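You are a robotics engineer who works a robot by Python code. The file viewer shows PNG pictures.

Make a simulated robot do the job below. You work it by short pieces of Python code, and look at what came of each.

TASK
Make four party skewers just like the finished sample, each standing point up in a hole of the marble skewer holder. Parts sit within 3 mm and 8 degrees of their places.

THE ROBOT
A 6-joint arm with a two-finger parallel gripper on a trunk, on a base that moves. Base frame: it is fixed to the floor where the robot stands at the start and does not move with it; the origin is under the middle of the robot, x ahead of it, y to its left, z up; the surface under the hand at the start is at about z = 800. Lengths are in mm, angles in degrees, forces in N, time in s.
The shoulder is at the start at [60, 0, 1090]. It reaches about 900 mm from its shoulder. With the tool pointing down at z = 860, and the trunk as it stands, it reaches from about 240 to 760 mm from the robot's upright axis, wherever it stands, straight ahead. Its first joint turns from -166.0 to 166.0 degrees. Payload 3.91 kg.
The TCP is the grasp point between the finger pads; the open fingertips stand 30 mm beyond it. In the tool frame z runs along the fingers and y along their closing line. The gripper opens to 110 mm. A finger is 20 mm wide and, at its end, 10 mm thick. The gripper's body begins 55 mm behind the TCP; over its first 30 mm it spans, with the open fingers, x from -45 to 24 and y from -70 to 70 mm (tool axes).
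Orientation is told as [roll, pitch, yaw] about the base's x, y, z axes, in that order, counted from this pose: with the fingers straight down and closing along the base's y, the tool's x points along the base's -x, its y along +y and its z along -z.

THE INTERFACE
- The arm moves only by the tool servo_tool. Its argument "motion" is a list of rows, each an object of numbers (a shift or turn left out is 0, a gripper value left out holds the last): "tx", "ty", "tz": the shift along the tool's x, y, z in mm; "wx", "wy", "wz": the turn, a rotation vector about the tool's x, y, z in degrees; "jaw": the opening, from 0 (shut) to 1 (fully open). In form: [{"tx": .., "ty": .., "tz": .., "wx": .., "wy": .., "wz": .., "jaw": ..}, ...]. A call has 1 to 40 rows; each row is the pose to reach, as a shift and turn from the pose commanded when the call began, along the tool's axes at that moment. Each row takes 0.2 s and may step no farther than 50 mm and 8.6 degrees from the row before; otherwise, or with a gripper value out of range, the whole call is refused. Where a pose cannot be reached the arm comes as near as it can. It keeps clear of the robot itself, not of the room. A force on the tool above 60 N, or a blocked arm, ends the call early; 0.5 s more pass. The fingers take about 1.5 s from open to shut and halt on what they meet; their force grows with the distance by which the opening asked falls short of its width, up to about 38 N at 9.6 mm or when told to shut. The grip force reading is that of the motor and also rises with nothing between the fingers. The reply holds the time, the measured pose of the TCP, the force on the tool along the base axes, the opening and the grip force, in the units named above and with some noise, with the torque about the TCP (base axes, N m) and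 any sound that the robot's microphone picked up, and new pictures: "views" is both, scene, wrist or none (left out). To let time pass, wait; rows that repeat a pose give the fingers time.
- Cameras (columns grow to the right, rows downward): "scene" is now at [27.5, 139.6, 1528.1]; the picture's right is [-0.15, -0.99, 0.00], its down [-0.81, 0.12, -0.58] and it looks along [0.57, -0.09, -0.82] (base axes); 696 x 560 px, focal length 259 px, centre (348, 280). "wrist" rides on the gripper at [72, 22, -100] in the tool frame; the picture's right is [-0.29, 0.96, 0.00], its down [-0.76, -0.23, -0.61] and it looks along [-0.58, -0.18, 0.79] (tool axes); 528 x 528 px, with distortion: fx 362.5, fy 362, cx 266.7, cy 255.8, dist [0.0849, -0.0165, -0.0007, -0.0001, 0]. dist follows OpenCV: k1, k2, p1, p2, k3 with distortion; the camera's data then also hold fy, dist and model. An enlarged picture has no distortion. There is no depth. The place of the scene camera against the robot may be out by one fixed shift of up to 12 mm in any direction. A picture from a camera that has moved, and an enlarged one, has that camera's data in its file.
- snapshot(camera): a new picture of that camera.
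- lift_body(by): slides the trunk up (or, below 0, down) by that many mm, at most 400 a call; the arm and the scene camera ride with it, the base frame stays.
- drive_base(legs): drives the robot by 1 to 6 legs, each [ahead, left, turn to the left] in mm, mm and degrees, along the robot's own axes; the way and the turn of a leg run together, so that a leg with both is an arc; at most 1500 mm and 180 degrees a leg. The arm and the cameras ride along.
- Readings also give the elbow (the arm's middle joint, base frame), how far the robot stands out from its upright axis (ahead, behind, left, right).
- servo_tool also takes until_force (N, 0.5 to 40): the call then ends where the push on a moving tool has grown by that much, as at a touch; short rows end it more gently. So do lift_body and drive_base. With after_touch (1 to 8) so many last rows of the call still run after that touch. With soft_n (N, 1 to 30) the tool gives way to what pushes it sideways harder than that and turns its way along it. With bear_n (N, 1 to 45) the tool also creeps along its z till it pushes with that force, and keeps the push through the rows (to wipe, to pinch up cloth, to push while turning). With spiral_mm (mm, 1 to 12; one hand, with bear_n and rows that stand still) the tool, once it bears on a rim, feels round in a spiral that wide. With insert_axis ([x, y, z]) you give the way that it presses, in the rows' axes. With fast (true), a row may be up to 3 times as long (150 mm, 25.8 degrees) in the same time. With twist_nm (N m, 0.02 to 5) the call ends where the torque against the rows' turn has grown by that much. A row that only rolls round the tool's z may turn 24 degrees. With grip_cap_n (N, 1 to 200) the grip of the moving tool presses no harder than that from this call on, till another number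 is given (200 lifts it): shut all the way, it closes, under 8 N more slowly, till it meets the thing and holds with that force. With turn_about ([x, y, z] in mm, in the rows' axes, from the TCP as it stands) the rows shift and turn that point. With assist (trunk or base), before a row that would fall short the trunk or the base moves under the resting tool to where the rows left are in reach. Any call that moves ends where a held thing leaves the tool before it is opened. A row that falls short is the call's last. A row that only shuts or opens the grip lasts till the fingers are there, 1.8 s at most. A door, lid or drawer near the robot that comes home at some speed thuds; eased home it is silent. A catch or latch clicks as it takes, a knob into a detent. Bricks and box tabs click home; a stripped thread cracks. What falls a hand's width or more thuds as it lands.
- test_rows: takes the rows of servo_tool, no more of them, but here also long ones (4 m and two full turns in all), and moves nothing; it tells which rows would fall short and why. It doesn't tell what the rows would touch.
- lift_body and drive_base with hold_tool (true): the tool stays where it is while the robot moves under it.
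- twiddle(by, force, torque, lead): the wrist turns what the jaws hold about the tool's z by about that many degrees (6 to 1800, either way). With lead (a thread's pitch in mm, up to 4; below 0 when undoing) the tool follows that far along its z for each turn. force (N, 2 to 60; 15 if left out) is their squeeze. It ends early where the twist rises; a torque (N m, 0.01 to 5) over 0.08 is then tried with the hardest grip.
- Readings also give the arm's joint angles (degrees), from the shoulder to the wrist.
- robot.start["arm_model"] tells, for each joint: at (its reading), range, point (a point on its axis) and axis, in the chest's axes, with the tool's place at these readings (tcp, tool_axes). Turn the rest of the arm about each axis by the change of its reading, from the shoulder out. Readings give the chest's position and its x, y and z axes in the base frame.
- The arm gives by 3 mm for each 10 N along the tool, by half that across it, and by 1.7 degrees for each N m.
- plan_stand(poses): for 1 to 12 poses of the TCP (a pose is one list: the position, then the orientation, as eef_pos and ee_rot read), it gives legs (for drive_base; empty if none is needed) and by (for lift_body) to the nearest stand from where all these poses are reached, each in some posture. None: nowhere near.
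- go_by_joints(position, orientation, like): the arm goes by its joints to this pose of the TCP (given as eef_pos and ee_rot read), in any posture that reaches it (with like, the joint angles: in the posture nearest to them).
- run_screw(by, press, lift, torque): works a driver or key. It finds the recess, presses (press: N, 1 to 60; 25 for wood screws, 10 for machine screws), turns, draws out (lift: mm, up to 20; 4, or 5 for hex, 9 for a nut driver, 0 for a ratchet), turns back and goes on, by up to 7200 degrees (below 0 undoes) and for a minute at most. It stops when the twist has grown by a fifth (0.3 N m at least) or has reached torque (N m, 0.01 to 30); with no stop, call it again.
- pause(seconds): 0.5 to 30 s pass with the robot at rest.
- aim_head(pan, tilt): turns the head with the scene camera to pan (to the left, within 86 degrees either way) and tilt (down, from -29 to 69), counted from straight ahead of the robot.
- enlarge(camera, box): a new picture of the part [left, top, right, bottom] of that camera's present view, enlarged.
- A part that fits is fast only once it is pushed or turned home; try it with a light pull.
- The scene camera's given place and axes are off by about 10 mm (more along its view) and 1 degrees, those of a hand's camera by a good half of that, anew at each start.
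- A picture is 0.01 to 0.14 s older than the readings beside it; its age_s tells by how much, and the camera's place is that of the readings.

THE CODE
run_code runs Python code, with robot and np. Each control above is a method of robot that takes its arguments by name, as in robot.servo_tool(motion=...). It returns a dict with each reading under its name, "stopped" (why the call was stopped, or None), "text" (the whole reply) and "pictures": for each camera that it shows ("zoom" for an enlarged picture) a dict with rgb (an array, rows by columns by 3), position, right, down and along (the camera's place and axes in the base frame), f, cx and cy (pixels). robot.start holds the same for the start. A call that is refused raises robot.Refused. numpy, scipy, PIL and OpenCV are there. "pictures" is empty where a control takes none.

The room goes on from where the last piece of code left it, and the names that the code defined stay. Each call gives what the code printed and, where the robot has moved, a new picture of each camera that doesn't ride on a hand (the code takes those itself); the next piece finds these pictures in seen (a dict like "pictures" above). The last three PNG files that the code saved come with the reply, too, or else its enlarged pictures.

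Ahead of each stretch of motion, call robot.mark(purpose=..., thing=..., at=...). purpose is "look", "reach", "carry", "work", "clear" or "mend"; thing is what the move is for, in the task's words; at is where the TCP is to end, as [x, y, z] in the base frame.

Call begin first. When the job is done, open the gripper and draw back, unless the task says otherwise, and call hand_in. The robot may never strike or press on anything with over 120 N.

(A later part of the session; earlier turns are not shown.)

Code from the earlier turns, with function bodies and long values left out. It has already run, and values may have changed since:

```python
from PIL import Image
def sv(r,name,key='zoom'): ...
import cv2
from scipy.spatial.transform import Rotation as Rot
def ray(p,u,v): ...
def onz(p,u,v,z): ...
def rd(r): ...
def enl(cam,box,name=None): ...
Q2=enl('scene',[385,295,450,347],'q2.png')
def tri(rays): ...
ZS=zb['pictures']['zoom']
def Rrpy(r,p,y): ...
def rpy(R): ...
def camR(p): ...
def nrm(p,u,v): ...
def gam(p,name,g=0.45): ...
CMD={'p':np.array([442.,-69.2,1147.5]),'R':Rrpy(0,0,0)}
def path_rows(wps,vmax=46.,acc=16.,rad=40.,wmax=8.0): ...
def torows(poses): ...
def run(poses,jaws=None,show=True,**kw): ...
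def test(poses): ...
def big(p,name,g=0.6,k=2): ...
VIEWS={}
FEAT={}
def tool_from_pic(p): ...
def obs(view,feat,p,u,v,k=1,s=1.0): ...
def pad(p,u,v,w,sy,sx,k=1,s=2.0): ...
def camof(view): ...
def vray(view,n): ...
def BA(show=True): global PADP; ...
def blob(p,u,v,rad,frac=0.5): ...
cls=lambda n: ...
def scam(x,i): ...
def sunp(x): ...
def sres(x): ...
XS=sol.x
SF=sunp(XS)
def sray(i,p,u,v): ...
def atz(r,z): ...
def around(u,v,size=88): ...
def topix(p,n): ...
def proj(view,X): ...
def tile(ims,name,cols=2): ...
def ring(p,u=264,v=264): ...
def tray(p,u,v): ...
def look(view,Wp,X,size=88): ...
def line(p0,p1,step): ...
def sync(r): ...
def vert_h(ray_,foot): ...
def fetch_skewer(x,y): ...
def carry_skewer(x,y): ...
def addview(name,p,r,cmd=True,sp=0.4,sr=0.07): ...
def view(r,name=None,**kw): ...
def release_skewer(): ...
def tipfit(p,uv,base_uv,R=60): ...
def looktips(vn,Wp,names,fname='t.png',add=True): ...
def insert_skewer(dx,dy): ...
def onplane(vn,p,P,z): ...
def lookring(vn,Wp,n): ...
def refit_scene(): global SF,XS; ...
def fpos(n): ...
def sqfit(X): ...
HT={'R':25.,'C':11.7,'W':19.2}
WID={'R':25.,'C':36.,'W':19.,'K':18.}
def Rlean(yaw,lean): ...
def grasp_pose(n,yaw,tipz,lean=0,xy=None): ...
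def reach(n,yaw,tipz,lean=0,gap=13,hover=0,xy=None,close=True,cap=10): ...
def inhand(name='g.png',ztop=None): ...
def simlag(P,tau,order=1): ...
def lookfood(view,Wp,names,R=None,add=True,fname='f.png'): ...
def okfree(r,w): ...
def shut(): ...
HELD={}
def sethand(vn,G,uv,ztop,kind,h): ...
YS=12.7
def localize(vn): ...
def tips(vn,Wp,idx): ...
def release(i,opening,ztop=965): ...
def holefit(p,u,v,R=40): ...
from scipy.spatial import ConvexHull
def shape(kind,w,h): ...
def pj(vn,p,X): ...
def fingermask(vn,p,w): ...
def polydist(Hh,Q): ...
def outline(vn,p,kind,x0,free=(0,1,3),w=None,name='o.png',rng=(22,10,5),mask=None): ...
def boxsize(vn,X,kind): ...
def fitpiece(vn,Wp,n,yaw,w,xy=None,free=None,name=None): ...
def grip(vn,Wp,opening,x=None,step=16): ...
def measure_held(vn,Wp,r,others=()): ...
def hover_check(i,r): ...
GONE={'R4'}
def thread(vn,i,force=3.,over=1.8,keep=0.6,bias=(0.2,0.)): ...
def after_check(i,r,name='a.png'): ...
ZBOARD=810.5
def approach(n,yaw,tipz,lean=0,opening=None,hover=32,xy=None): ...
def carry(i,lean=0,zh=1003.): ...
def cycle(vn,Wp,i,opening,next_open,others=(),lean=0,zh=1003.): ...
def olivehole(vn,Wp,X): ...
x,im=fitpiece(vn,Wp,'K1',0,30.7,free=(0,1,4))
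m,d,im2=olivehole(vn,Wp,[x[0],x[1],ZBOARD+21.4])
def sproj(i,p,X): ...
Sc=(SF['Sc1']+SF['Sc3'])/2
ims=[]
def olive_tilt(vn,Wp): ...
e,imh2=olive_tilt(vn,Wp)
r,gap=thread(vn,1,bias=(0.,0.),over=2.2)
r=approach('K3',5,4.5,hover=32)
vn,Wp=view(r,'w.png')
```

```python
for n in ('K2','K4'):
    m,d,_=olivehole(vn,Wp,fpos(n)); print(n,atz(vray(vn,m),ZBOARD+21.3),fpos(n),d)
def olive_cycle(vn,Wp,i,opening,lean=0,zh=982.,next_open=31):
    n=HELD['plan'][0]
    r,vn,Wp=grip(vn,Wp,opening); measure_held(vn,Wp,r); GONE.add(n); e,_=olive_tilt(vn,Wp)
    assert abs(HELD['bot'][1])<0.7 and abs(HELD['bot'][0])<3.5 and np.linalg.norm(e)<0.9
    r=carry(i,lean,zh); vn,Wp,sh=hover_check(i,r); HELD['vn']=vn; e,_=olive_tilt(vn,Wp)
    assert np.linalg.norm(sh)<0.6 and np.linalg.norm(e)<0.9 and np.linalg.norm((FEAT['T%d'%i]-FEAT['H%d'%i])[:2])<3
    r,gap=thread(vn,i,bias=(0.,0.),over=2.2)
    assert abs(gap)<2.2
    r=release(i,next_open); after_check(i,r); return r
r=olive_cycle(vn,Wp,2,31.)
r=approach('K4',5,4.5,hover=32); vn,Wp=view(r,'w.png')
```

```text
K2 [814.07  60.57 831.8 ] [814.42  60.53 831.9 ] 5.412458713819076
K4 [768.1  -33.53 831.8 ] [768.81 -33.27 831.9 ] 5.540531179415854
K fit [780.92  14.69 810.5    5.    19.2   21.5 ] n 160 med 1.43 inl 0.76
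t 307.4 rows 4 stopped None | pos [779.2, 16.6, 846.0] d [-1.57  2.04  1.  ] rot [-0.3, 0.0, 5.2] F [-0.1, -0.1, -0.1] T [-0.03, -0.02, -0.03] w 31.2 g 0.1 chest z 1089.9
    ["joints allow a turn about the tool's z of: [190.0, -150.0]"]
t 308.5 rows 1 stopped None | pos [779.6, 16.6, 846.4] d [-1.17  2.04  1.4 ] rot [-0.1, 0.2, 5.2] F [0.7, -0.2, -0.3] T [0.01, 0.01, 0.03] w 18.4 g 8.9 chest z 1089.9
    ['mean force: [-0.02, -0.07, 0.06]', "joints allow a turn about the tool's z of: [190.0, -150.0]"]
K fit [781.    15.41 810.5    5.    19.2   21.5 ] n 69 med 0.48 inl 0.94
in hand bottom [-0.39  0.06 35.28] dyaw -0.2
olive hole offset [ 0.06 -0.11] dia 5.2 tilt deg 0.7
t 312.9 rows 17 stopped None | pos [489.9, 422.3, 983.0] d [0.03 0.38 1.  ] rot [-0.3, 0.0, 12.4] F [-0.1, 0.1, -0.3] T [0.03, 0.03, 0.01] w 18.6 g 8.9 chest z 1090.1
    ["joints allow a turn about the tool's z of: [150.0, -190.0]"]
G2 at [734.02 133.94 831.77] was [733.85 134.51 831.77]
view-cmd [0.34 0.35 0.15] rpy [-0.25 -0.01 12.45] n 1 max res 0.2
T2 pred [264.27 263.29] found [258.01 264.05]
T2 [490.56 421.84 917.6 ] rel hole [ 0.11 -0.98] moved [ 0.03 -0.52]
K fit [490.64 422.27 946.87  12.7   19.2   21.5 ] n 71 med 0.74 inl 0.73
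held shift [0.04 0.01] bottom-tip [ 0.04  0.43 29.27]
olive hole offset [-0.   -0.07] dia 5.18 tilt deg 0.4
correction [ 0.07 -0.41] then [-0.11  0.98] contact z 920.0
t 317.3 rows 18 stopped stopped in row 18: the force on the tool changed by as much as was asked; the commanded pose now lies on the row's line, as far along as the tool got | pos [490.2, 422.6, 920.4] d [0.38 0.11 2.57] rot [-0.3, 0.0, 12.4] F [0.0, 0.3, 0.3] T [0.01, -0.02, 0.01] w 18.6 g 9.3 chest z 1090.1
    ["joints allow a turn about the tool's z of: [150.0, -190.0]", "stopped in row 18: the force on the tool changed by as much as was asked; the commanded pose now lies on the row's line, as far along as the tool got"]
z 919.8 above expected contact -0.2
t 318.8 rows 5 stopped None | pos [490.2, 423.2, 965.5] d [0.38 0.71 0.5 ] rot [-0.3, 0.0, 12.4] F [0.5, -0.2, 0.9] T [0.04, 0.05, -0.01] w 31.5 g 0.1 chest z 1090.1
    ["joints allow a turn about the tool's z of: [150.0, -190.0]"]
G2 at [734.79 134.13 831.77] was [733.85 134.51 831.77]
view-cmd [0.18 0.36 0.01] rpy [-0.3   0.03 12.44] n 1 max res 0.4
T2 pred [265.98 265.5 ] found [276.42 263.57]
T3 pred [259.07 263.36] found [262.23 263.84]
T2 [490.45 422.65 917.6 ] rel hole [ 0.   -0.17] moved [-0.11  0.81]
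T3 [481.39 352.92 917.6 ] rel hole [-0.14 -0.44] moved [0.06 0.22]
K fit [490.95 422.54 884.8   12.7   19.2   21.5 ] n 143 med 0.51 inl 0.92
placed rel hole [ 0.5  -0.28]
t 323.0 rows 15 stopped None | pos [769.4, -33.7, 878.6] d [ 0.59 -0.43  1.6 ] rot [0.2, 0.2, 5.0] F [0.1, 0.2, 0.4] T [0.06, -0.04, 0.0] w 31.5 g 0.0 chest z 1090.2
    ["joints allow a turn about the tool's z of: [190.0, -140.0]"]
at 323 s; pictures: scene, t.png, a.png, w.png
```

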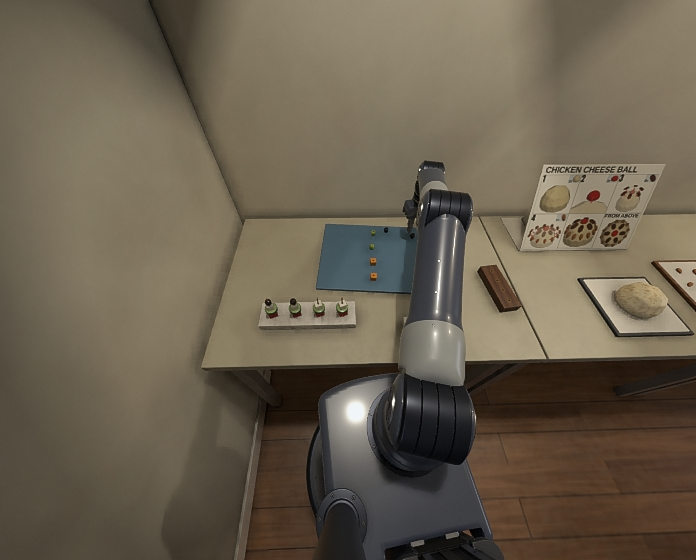

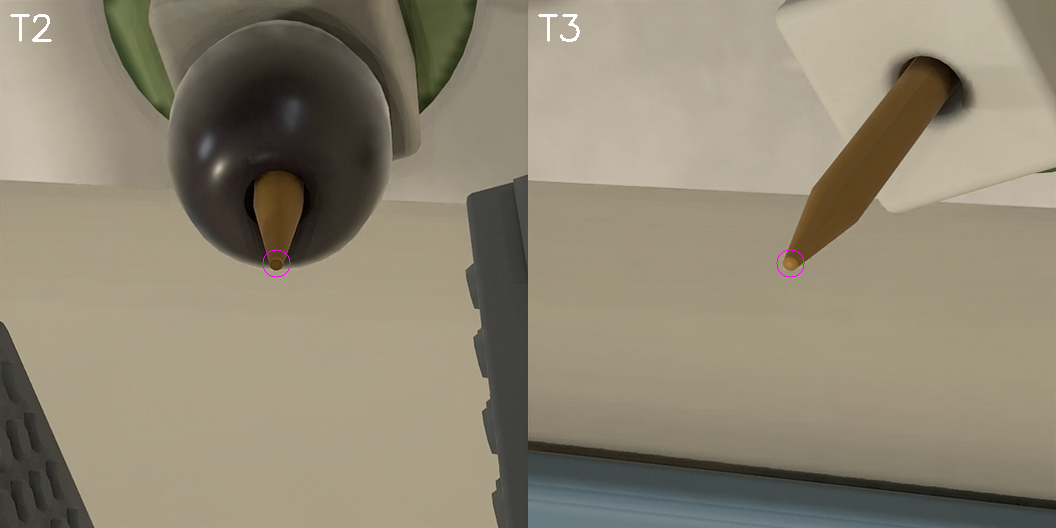

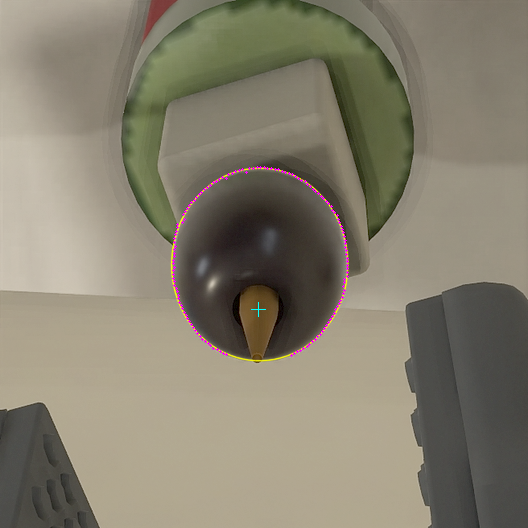

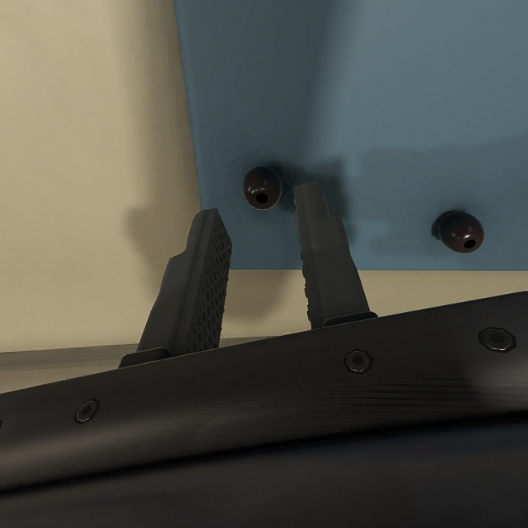

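```python
r=olive_cycle(vn,Wp,3,31.3)
r=approach('K2',0,5,lean=7,hover=32); vn,Wp=view(r,'w.png')
```

```text
K fit [768.59 -32.98 810.5    5.    19.2   21.5 ] n 160 med 1.39 inl 0.74
t 324.0 rows 4 stopped None | pos [768.3, -33.0, 845.5] d [-0.13  0.05  0.5 ] rot [0.2, 0.2, 5.0] F [0.3, 1.1, -1.0] T [-0.01, 0.01, 0.02] w 31.5 g 0.0 chest z 1090.2
    ["joints allow a turn about the tool's z of: [190.0, -140.0]"]
t 325.4 rows 1 stopped None | pos [767.9, -33.0, 846.0] d [-0.53  0.05  1.  ] rot [0.2, 0.1, 5.0] F [0.5, -0.1, 0.1] T [0.01, -0.02, -0.01] w 17.1 g 10.6 chest z 1090.2
    ['mean force: [0.15, 0.0, 0.02]', "joints allow a turn about the tool's z of: [190.0, -140.0]"]
K fit [768.1  -32.48 810.5    5.    19.2   21.5 ] n 62 med 0.93 inl 0.92
in hand bottom [ 0.24  0.13 34.44] dyaw 0.0
olive hole offset [-0.05 -0.09] dia 5.22 tilt deg 0.5
t 329.7 rows 16 stopped None | pos [480.6, 353.2, 983.6] d [-0.76  0.66  1.6 ] rot [0.1, 0.0, 12.6] F [0.0, 0.1, -0.3] T [-0.02, 0.03, 0.03] w 17.1 g 10.8 chest z 1089.5
    ["joints allow a turn about the tool's z of: [160.0, -180.0]"]
O2 at [596.64 158.33 830.66] was [596.49 158.18 830.66]
O1 at [662.19 145.6  830.45] was [661.88 145.52 830.45]
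G2 at [734.51 134.42 831.77] was [733.85 134.51 831.77]
view-cmd [-0.02  0.18  0.44] rpy [ 0.09  0.   12.59] n 3 max res 0.4
T3 pred [260.94 259.97] found [263.82 261.02]
T3 [481.51 353.15 917.6 ] rel hole [-0.03 -0.21] moved [0.11 0.23]
K fit [481.1  352.97 948.    12.7   19.2   21.5 ] n 62 med 1.57 inl 0.58
held shift [0.04 0.12] bottom-tip [-0.45 -0.3  30.4 ]
olive hole offset [-0.06 -0.07] dia 5.16 tilt deg 0.5
correction [0.42 0.25] then [0.03 0.21] contact z 919.1
t 333.9 rows 18 stopped stopped in row 18: the force on the tool changed by as much as was asked; the commanded pose now lies on the row's line, as far along as the tool got | pos [482.5, 352.5, 919.6] d [ 0.69 -0.51  2.68] rot [0.1, 0.0, 12.6] F [-0.2, -0.5, 1.8] T [0.03, 0.04, 0.02] w 17.1 g 10.6 chest z 1089.5
    ["joints allow a turn about the tool's z of: [160.0, -180.0]", "stopped in row 18: the force on the tool changed by as much as was asked; the commanded pose now lies on the row's line, as far along as the tool got"]
z 919.7 above expected contact 0.6
t 335.5 rows 5 stopped None | pos [482.1, 353.0, 965.7] d [ 0.29 -0.01  0.7 ] rot [0.1, 0.0, 12.6] F [0.2, 0.0, 0.0] T [0.0, -0.02, 0.0] w 31.2 g 0.0 chest z 1089.5
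    ["joints allow a turn about the tool's z of: [160.0, -180.0]"]
O2 at [596.98 157.72 830.66] was [596.49 158.18 830.66]
O1 at [662.69 144.92 830.45] was [661.88 145.52 830.45]
view-cmd [0.38 0.4  0.16] rpy [ 0.11 -0.01 12.63] n 2 max res 0.5
T3 pred [264.02 262.27] found [263.76 262.5 ]
T4 pred [259.92 266.26] found [256.3  262.61]
T3 [481.52 353.13 917.6 ] rel hole [-0.01 -0.23] moved [ 0.02 -0.02]
T4 [472.5  283.91 917.6 ] rel hole [-0.12 -0.  ] moved [-0.31 -0.17]
K fit [482.01 353.12 884.9   12.7   19.2   21.5 ] n 143 med 0.53 inl 0.92
placed rel hole [ 0.47 -0.24]
t 339.2 rows 13 stopped None | pos [811.3, 60.1, 878.4] d [ 0.05 -0.43  1.09] rot [0.0, -7.0, 0.1] F [0.4, -0.5, 0.3] T [-0.01, 0.0, -0.02] w 31.2 g 0.1 chest z 1090.5
    ["joints allow a turn about the tool's z of: [180.0, -160.0]"]
at 339 s; pictures: scene, t.png, a.png, w.png
```

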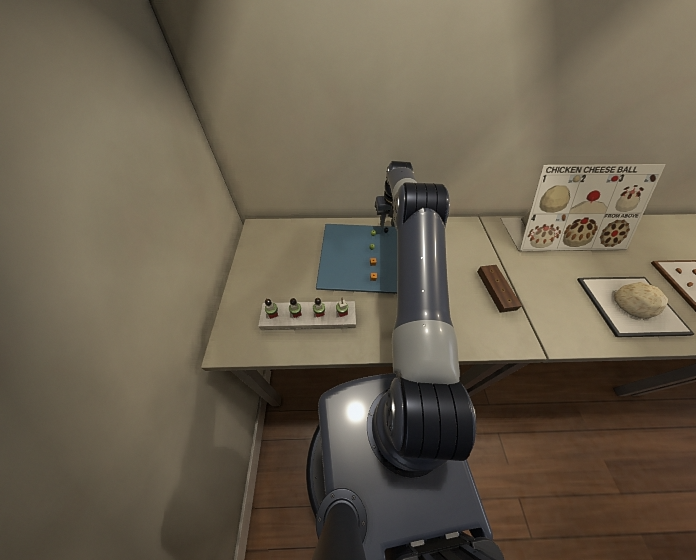

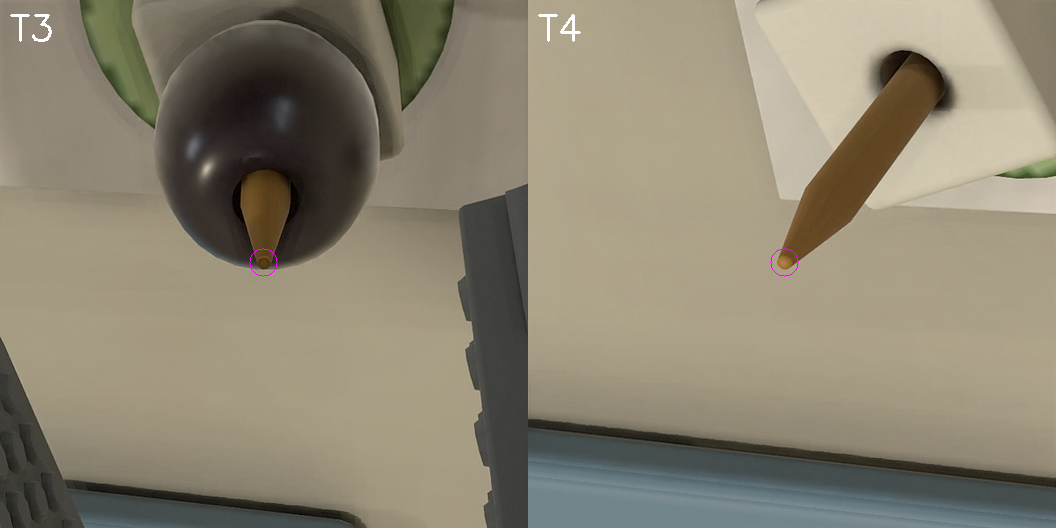

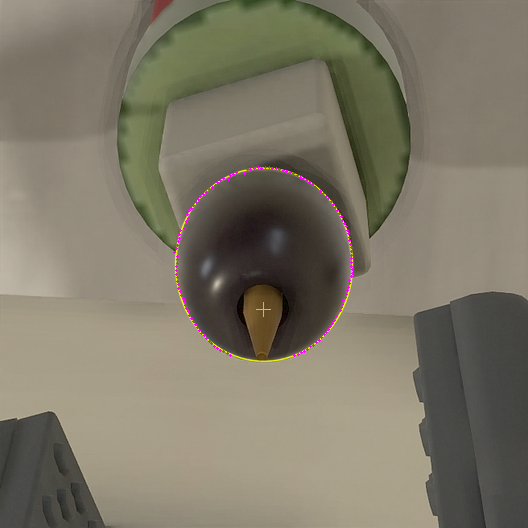

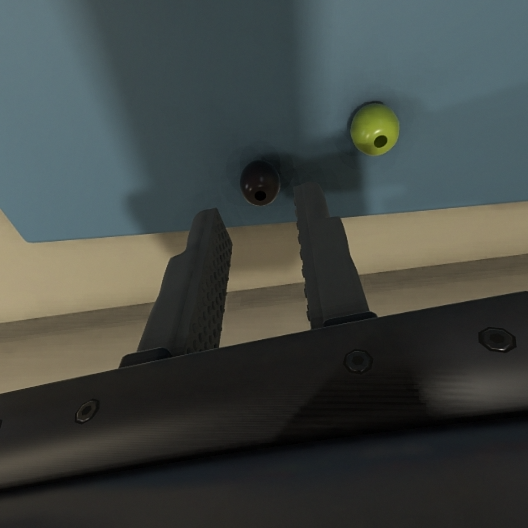

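```python
r=olive_cycle(vn,Wp,4,31.2,lean=7,zh=980.,next_open=34)
w=robot.snapshot(camera='wrist'); sv(w,'w.png','wrist')
```

```text
K fit [814.91  60.36 810.5    0.    19.2   21.5 ] n 160 med 1.04 inl 0.72
t 340.3 rows 4 stopped None | pos [811.4, 60.8, 846.5] d [-0.41  0.48  1.19] rot [0.0, -6.9, 0.1] F [0.2, 0.8, 0.7] T [-0.01, -0.02, 0.01] w 31.2 g 0.0 chest z 1090.5
    ["joints allow a turn about the tool's z of: [180.0, -160.0]"]
t 341.7 rows 1 stopped None | pos [811.4, 60.8, 845.5] d [-0.41  0.48  0.19] rot [0.0, -6.7, 0.0] F [0.4, -0.6, -0.4] T [-0.02, -0.02, -0.02] w 18.3 g 6.9 chest z 1090.5
    ['mean force: [0.08, 0.18, 0.13]', "joints allow a turn about the tool's z of: [180.0, -160.0]"]
K fit [814.55  60.58 810.5    0.    19.2   21.5 ] n 70 med 1.0 inl 0.96
in hand bottom [ 1.39 -0.19 34.9 ] dyaw -0.0
olive hole offset [0.07 0.1 ] dia 4.87 tilt deg 0.7
t 345.8 rows 15 stopped None | pos [468.4, 281.9, 981.4] d [-0.96 -1.26  1.4 ] rot [-0.1, -6.7, 12.7] F [-0.7, 1.1, 0.6] T [0.03, 0.0, 0.01] w 18.3 g 7.5 chest z 1089.6
    ["joints allow a turn about the tool's z of: [170.0, -170.0]"]
O2 at [595.76 158.17 830.66] was [596.49 158.18 830.66]
O1 at [661.15 145.46 830.45] was [661.88 145.52 830.45]
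G2 at [733.32 134.21 831.77] was [733.85 134.51 831.77]
view-cmd [ 0.12 -0.27  0.67] rpy [-0.1  -6.75 12.72] n 3 max res 0.5
T4 pred [261.4  262.71] found [261.53 263.91]
T4 [472.61 283.91 917.6 ] rel hole [-0.01 -0.  ] moved [0.11 0.  ]
K fit [472.21 283.21 945.85  12.7   19.2   21.5 ] n 69 med 1.0 inl 0.91
held shift [ 0.02 -0.03] bottom-tip [-0.43 -0.67 28.25]
olive hole offset [0.03 0.02] dia 5.15 tilt deg 0.2
correction [0.46 0.44] then [0.01 0.  ] contact z 919.4
t 349.9 rows 17 stopped stopped in row 17: the force on the tool changed by as much as was asked; the commanded pose now lies on the row's line, as far along as the tool got | pos [471.1, 284.8, 918.5] d [1.27 1.2  1.34] rot [-0.1, -6.7, 12.7] F [0.1, -0.2, 0.7] T [0.03, 0.02, -0.01] w 18.3 g 6.8 chest z 1089.6
    ["joints allow a turn about the tool's z of: [170.0, -170.0]", "stopped in row 17: the force on the tool changed by as much as was asked; the commanded pose now lies on the row's line, as far along as the tool got"]
z 918.7 above expected contact -0.7
t 351.5 rows 5 stopped None | pos [470.1, 284.7, 964.6] d [ 0.27  1.1  -0.4 ] rot [-0.1, -6.7, 12.7] F [-0.4, 0.3, -0.4] T [0.01, -0.03, 0.0] w 34.3 g 0.0 chest z 1089.6
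    ["joints allow a turn about the tool's z of: [170.0, -170.0]"]
O2 at [596.8  158.32 830.66] was [596.49 158.18 830.66]
O1 at [662.44 145.52 830.45] was [661.88 145.52 830.45]
G2 not found
view-cmd [ 0.28  0.39 -0.28] rpy [-0.12 -6.73 12.7 ] n 2 max res 0.3
T4 pred [262.38 263.24] found [265.47 265.48]
T4 [472.84 284.13 917.6 ] rel hole [0.21 0.21] moved [0.22 0.22]
K fit [472.12 284.2  884.9   12.7   19.2   21.5 ] n 144 med 0.49 inl 0.94
placed rel hole [-0.51  0.28]
at 352 s; pictures: scene, t.png, a.png, w.png
```

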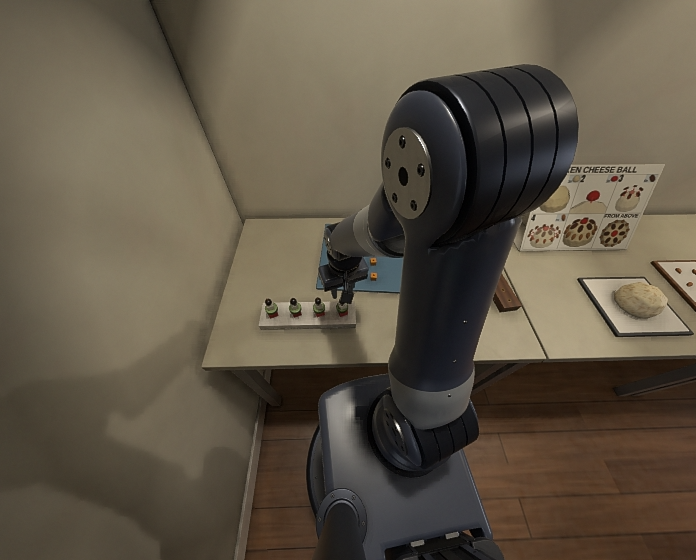

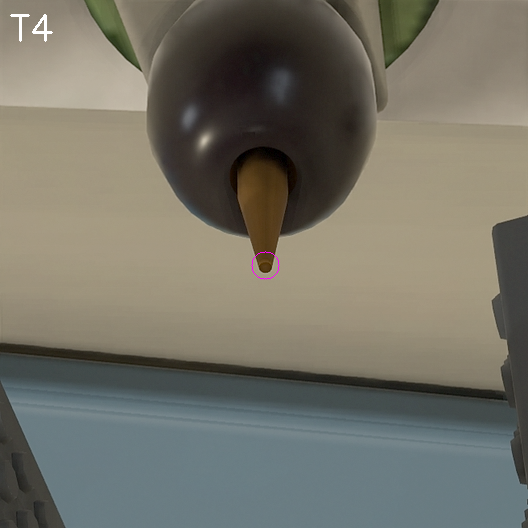

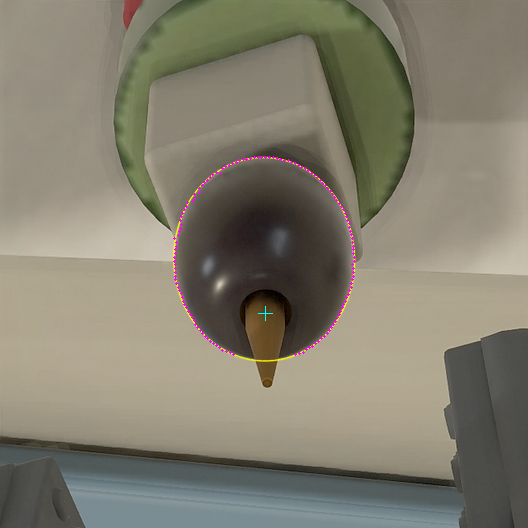

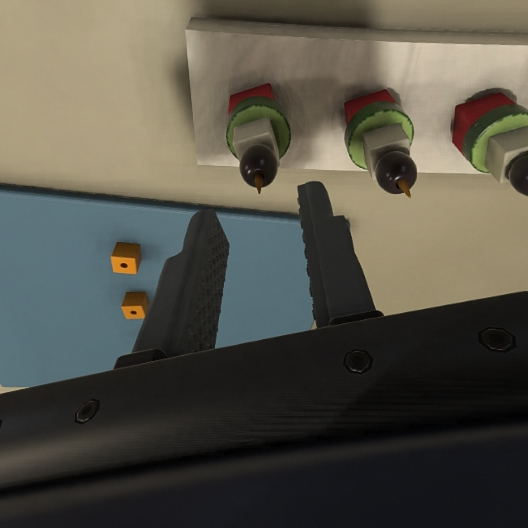

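```python
c=CMD['p'].copy(); goal=[470,-40,1110]
ps=path_rows([dict(p=[c[0],c[1]-10,1060],rad=70),dict(p=goal,R=Rrpy(0,0,0))]); print(test(ps))
robot.mark(purpose='clear',thing='party skewers',at=goal)
r=run(ps,{0:110})
Z=enl('scene',[250,270,366,363],'final.png')
I=cv2.resize((255*(Z['rgb']/255.)**0.75).astype(np.uint8),None,fx=2,fy=2,interpolation=cv2.INTER_CUBIC)
for i in (1,2,3,4):
    z0=0; H=FEAT['H%d'%i]
    for k in 'RCWK':
        X=shape(k,WID[k],HT[k])@Rot.from_euler('z',YS,degrees=True).as_matrix().T+H+[0,0,z0]; z0+=HT[k]; U=sproj(1,Z,X)*2
        cv2.polylines(I,[(U[ConvexHull(U).vertices]*16-8).astype(np.int32)],True,(0,255,255),1,cv2.LINE_AA,4)
    u=sproj(1,Z,H+[0,0,91])[0]*2; cv2.circle(I,(int(u[0]),int(u[1])),6,(255,0,255),1)
Image.fromarray(I[200:800]).save('overlay.png')
Z2=enl('scene',[300,205,540,365],'rest.png')
```

```text
every row is in reach
t 354.9 rows 12 stopped None | pos [470.5, -39.1, 1110.7] d [0.5 0.9 0.7] rot [0.0, 0.2, 0.1] F [0.9, 0.8, 0.0] T [0.01, -0.01, -0.01] w 109.7 g 0.1 chest z 1090.0
    ["joints allow a turn about the tool's z of: [200.0, -130.0]"]
at 355 s; pictures: scene, final.png, overlay.png, rest.png
```

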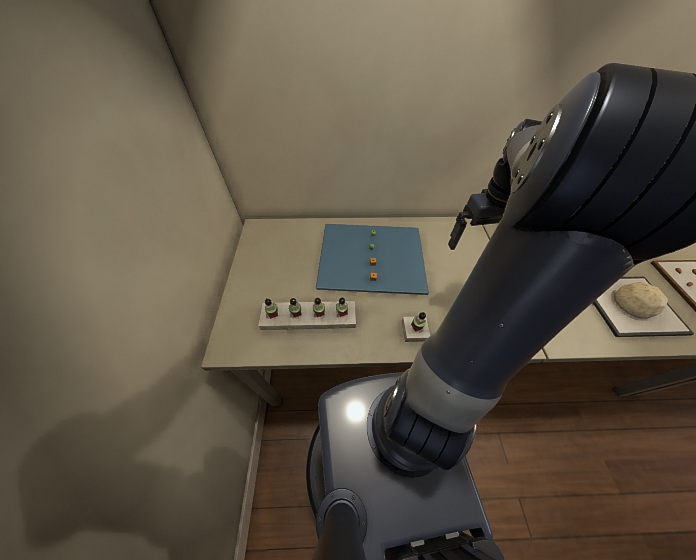

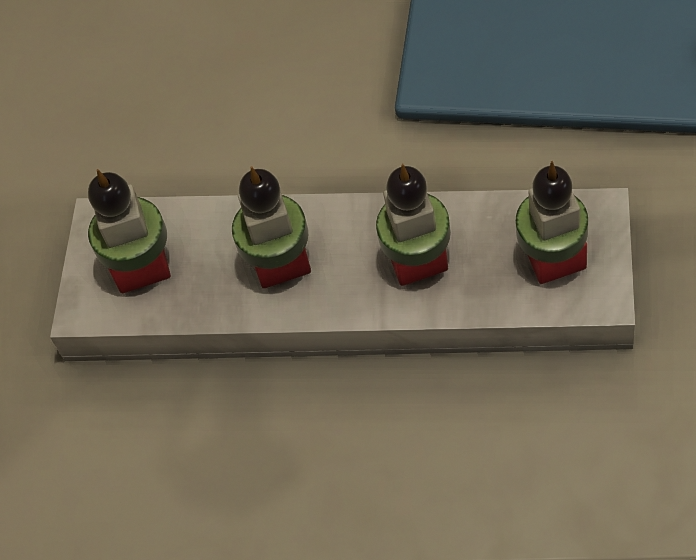

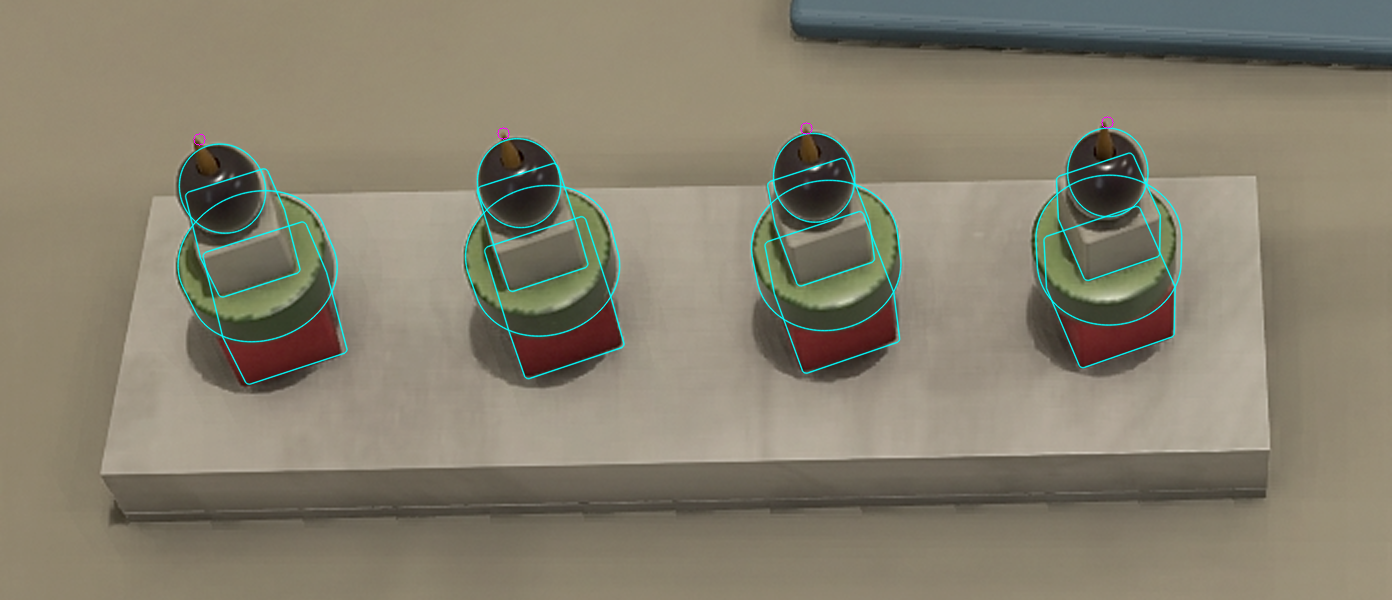

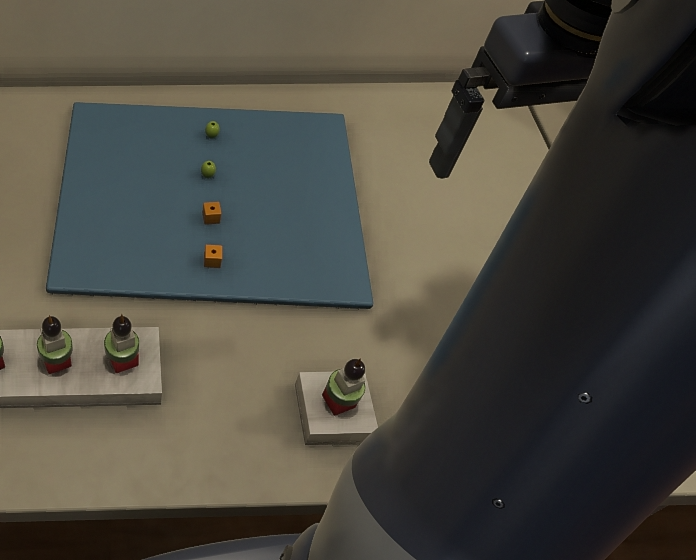

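Request:
hand_in()

```text
Handed in.
```

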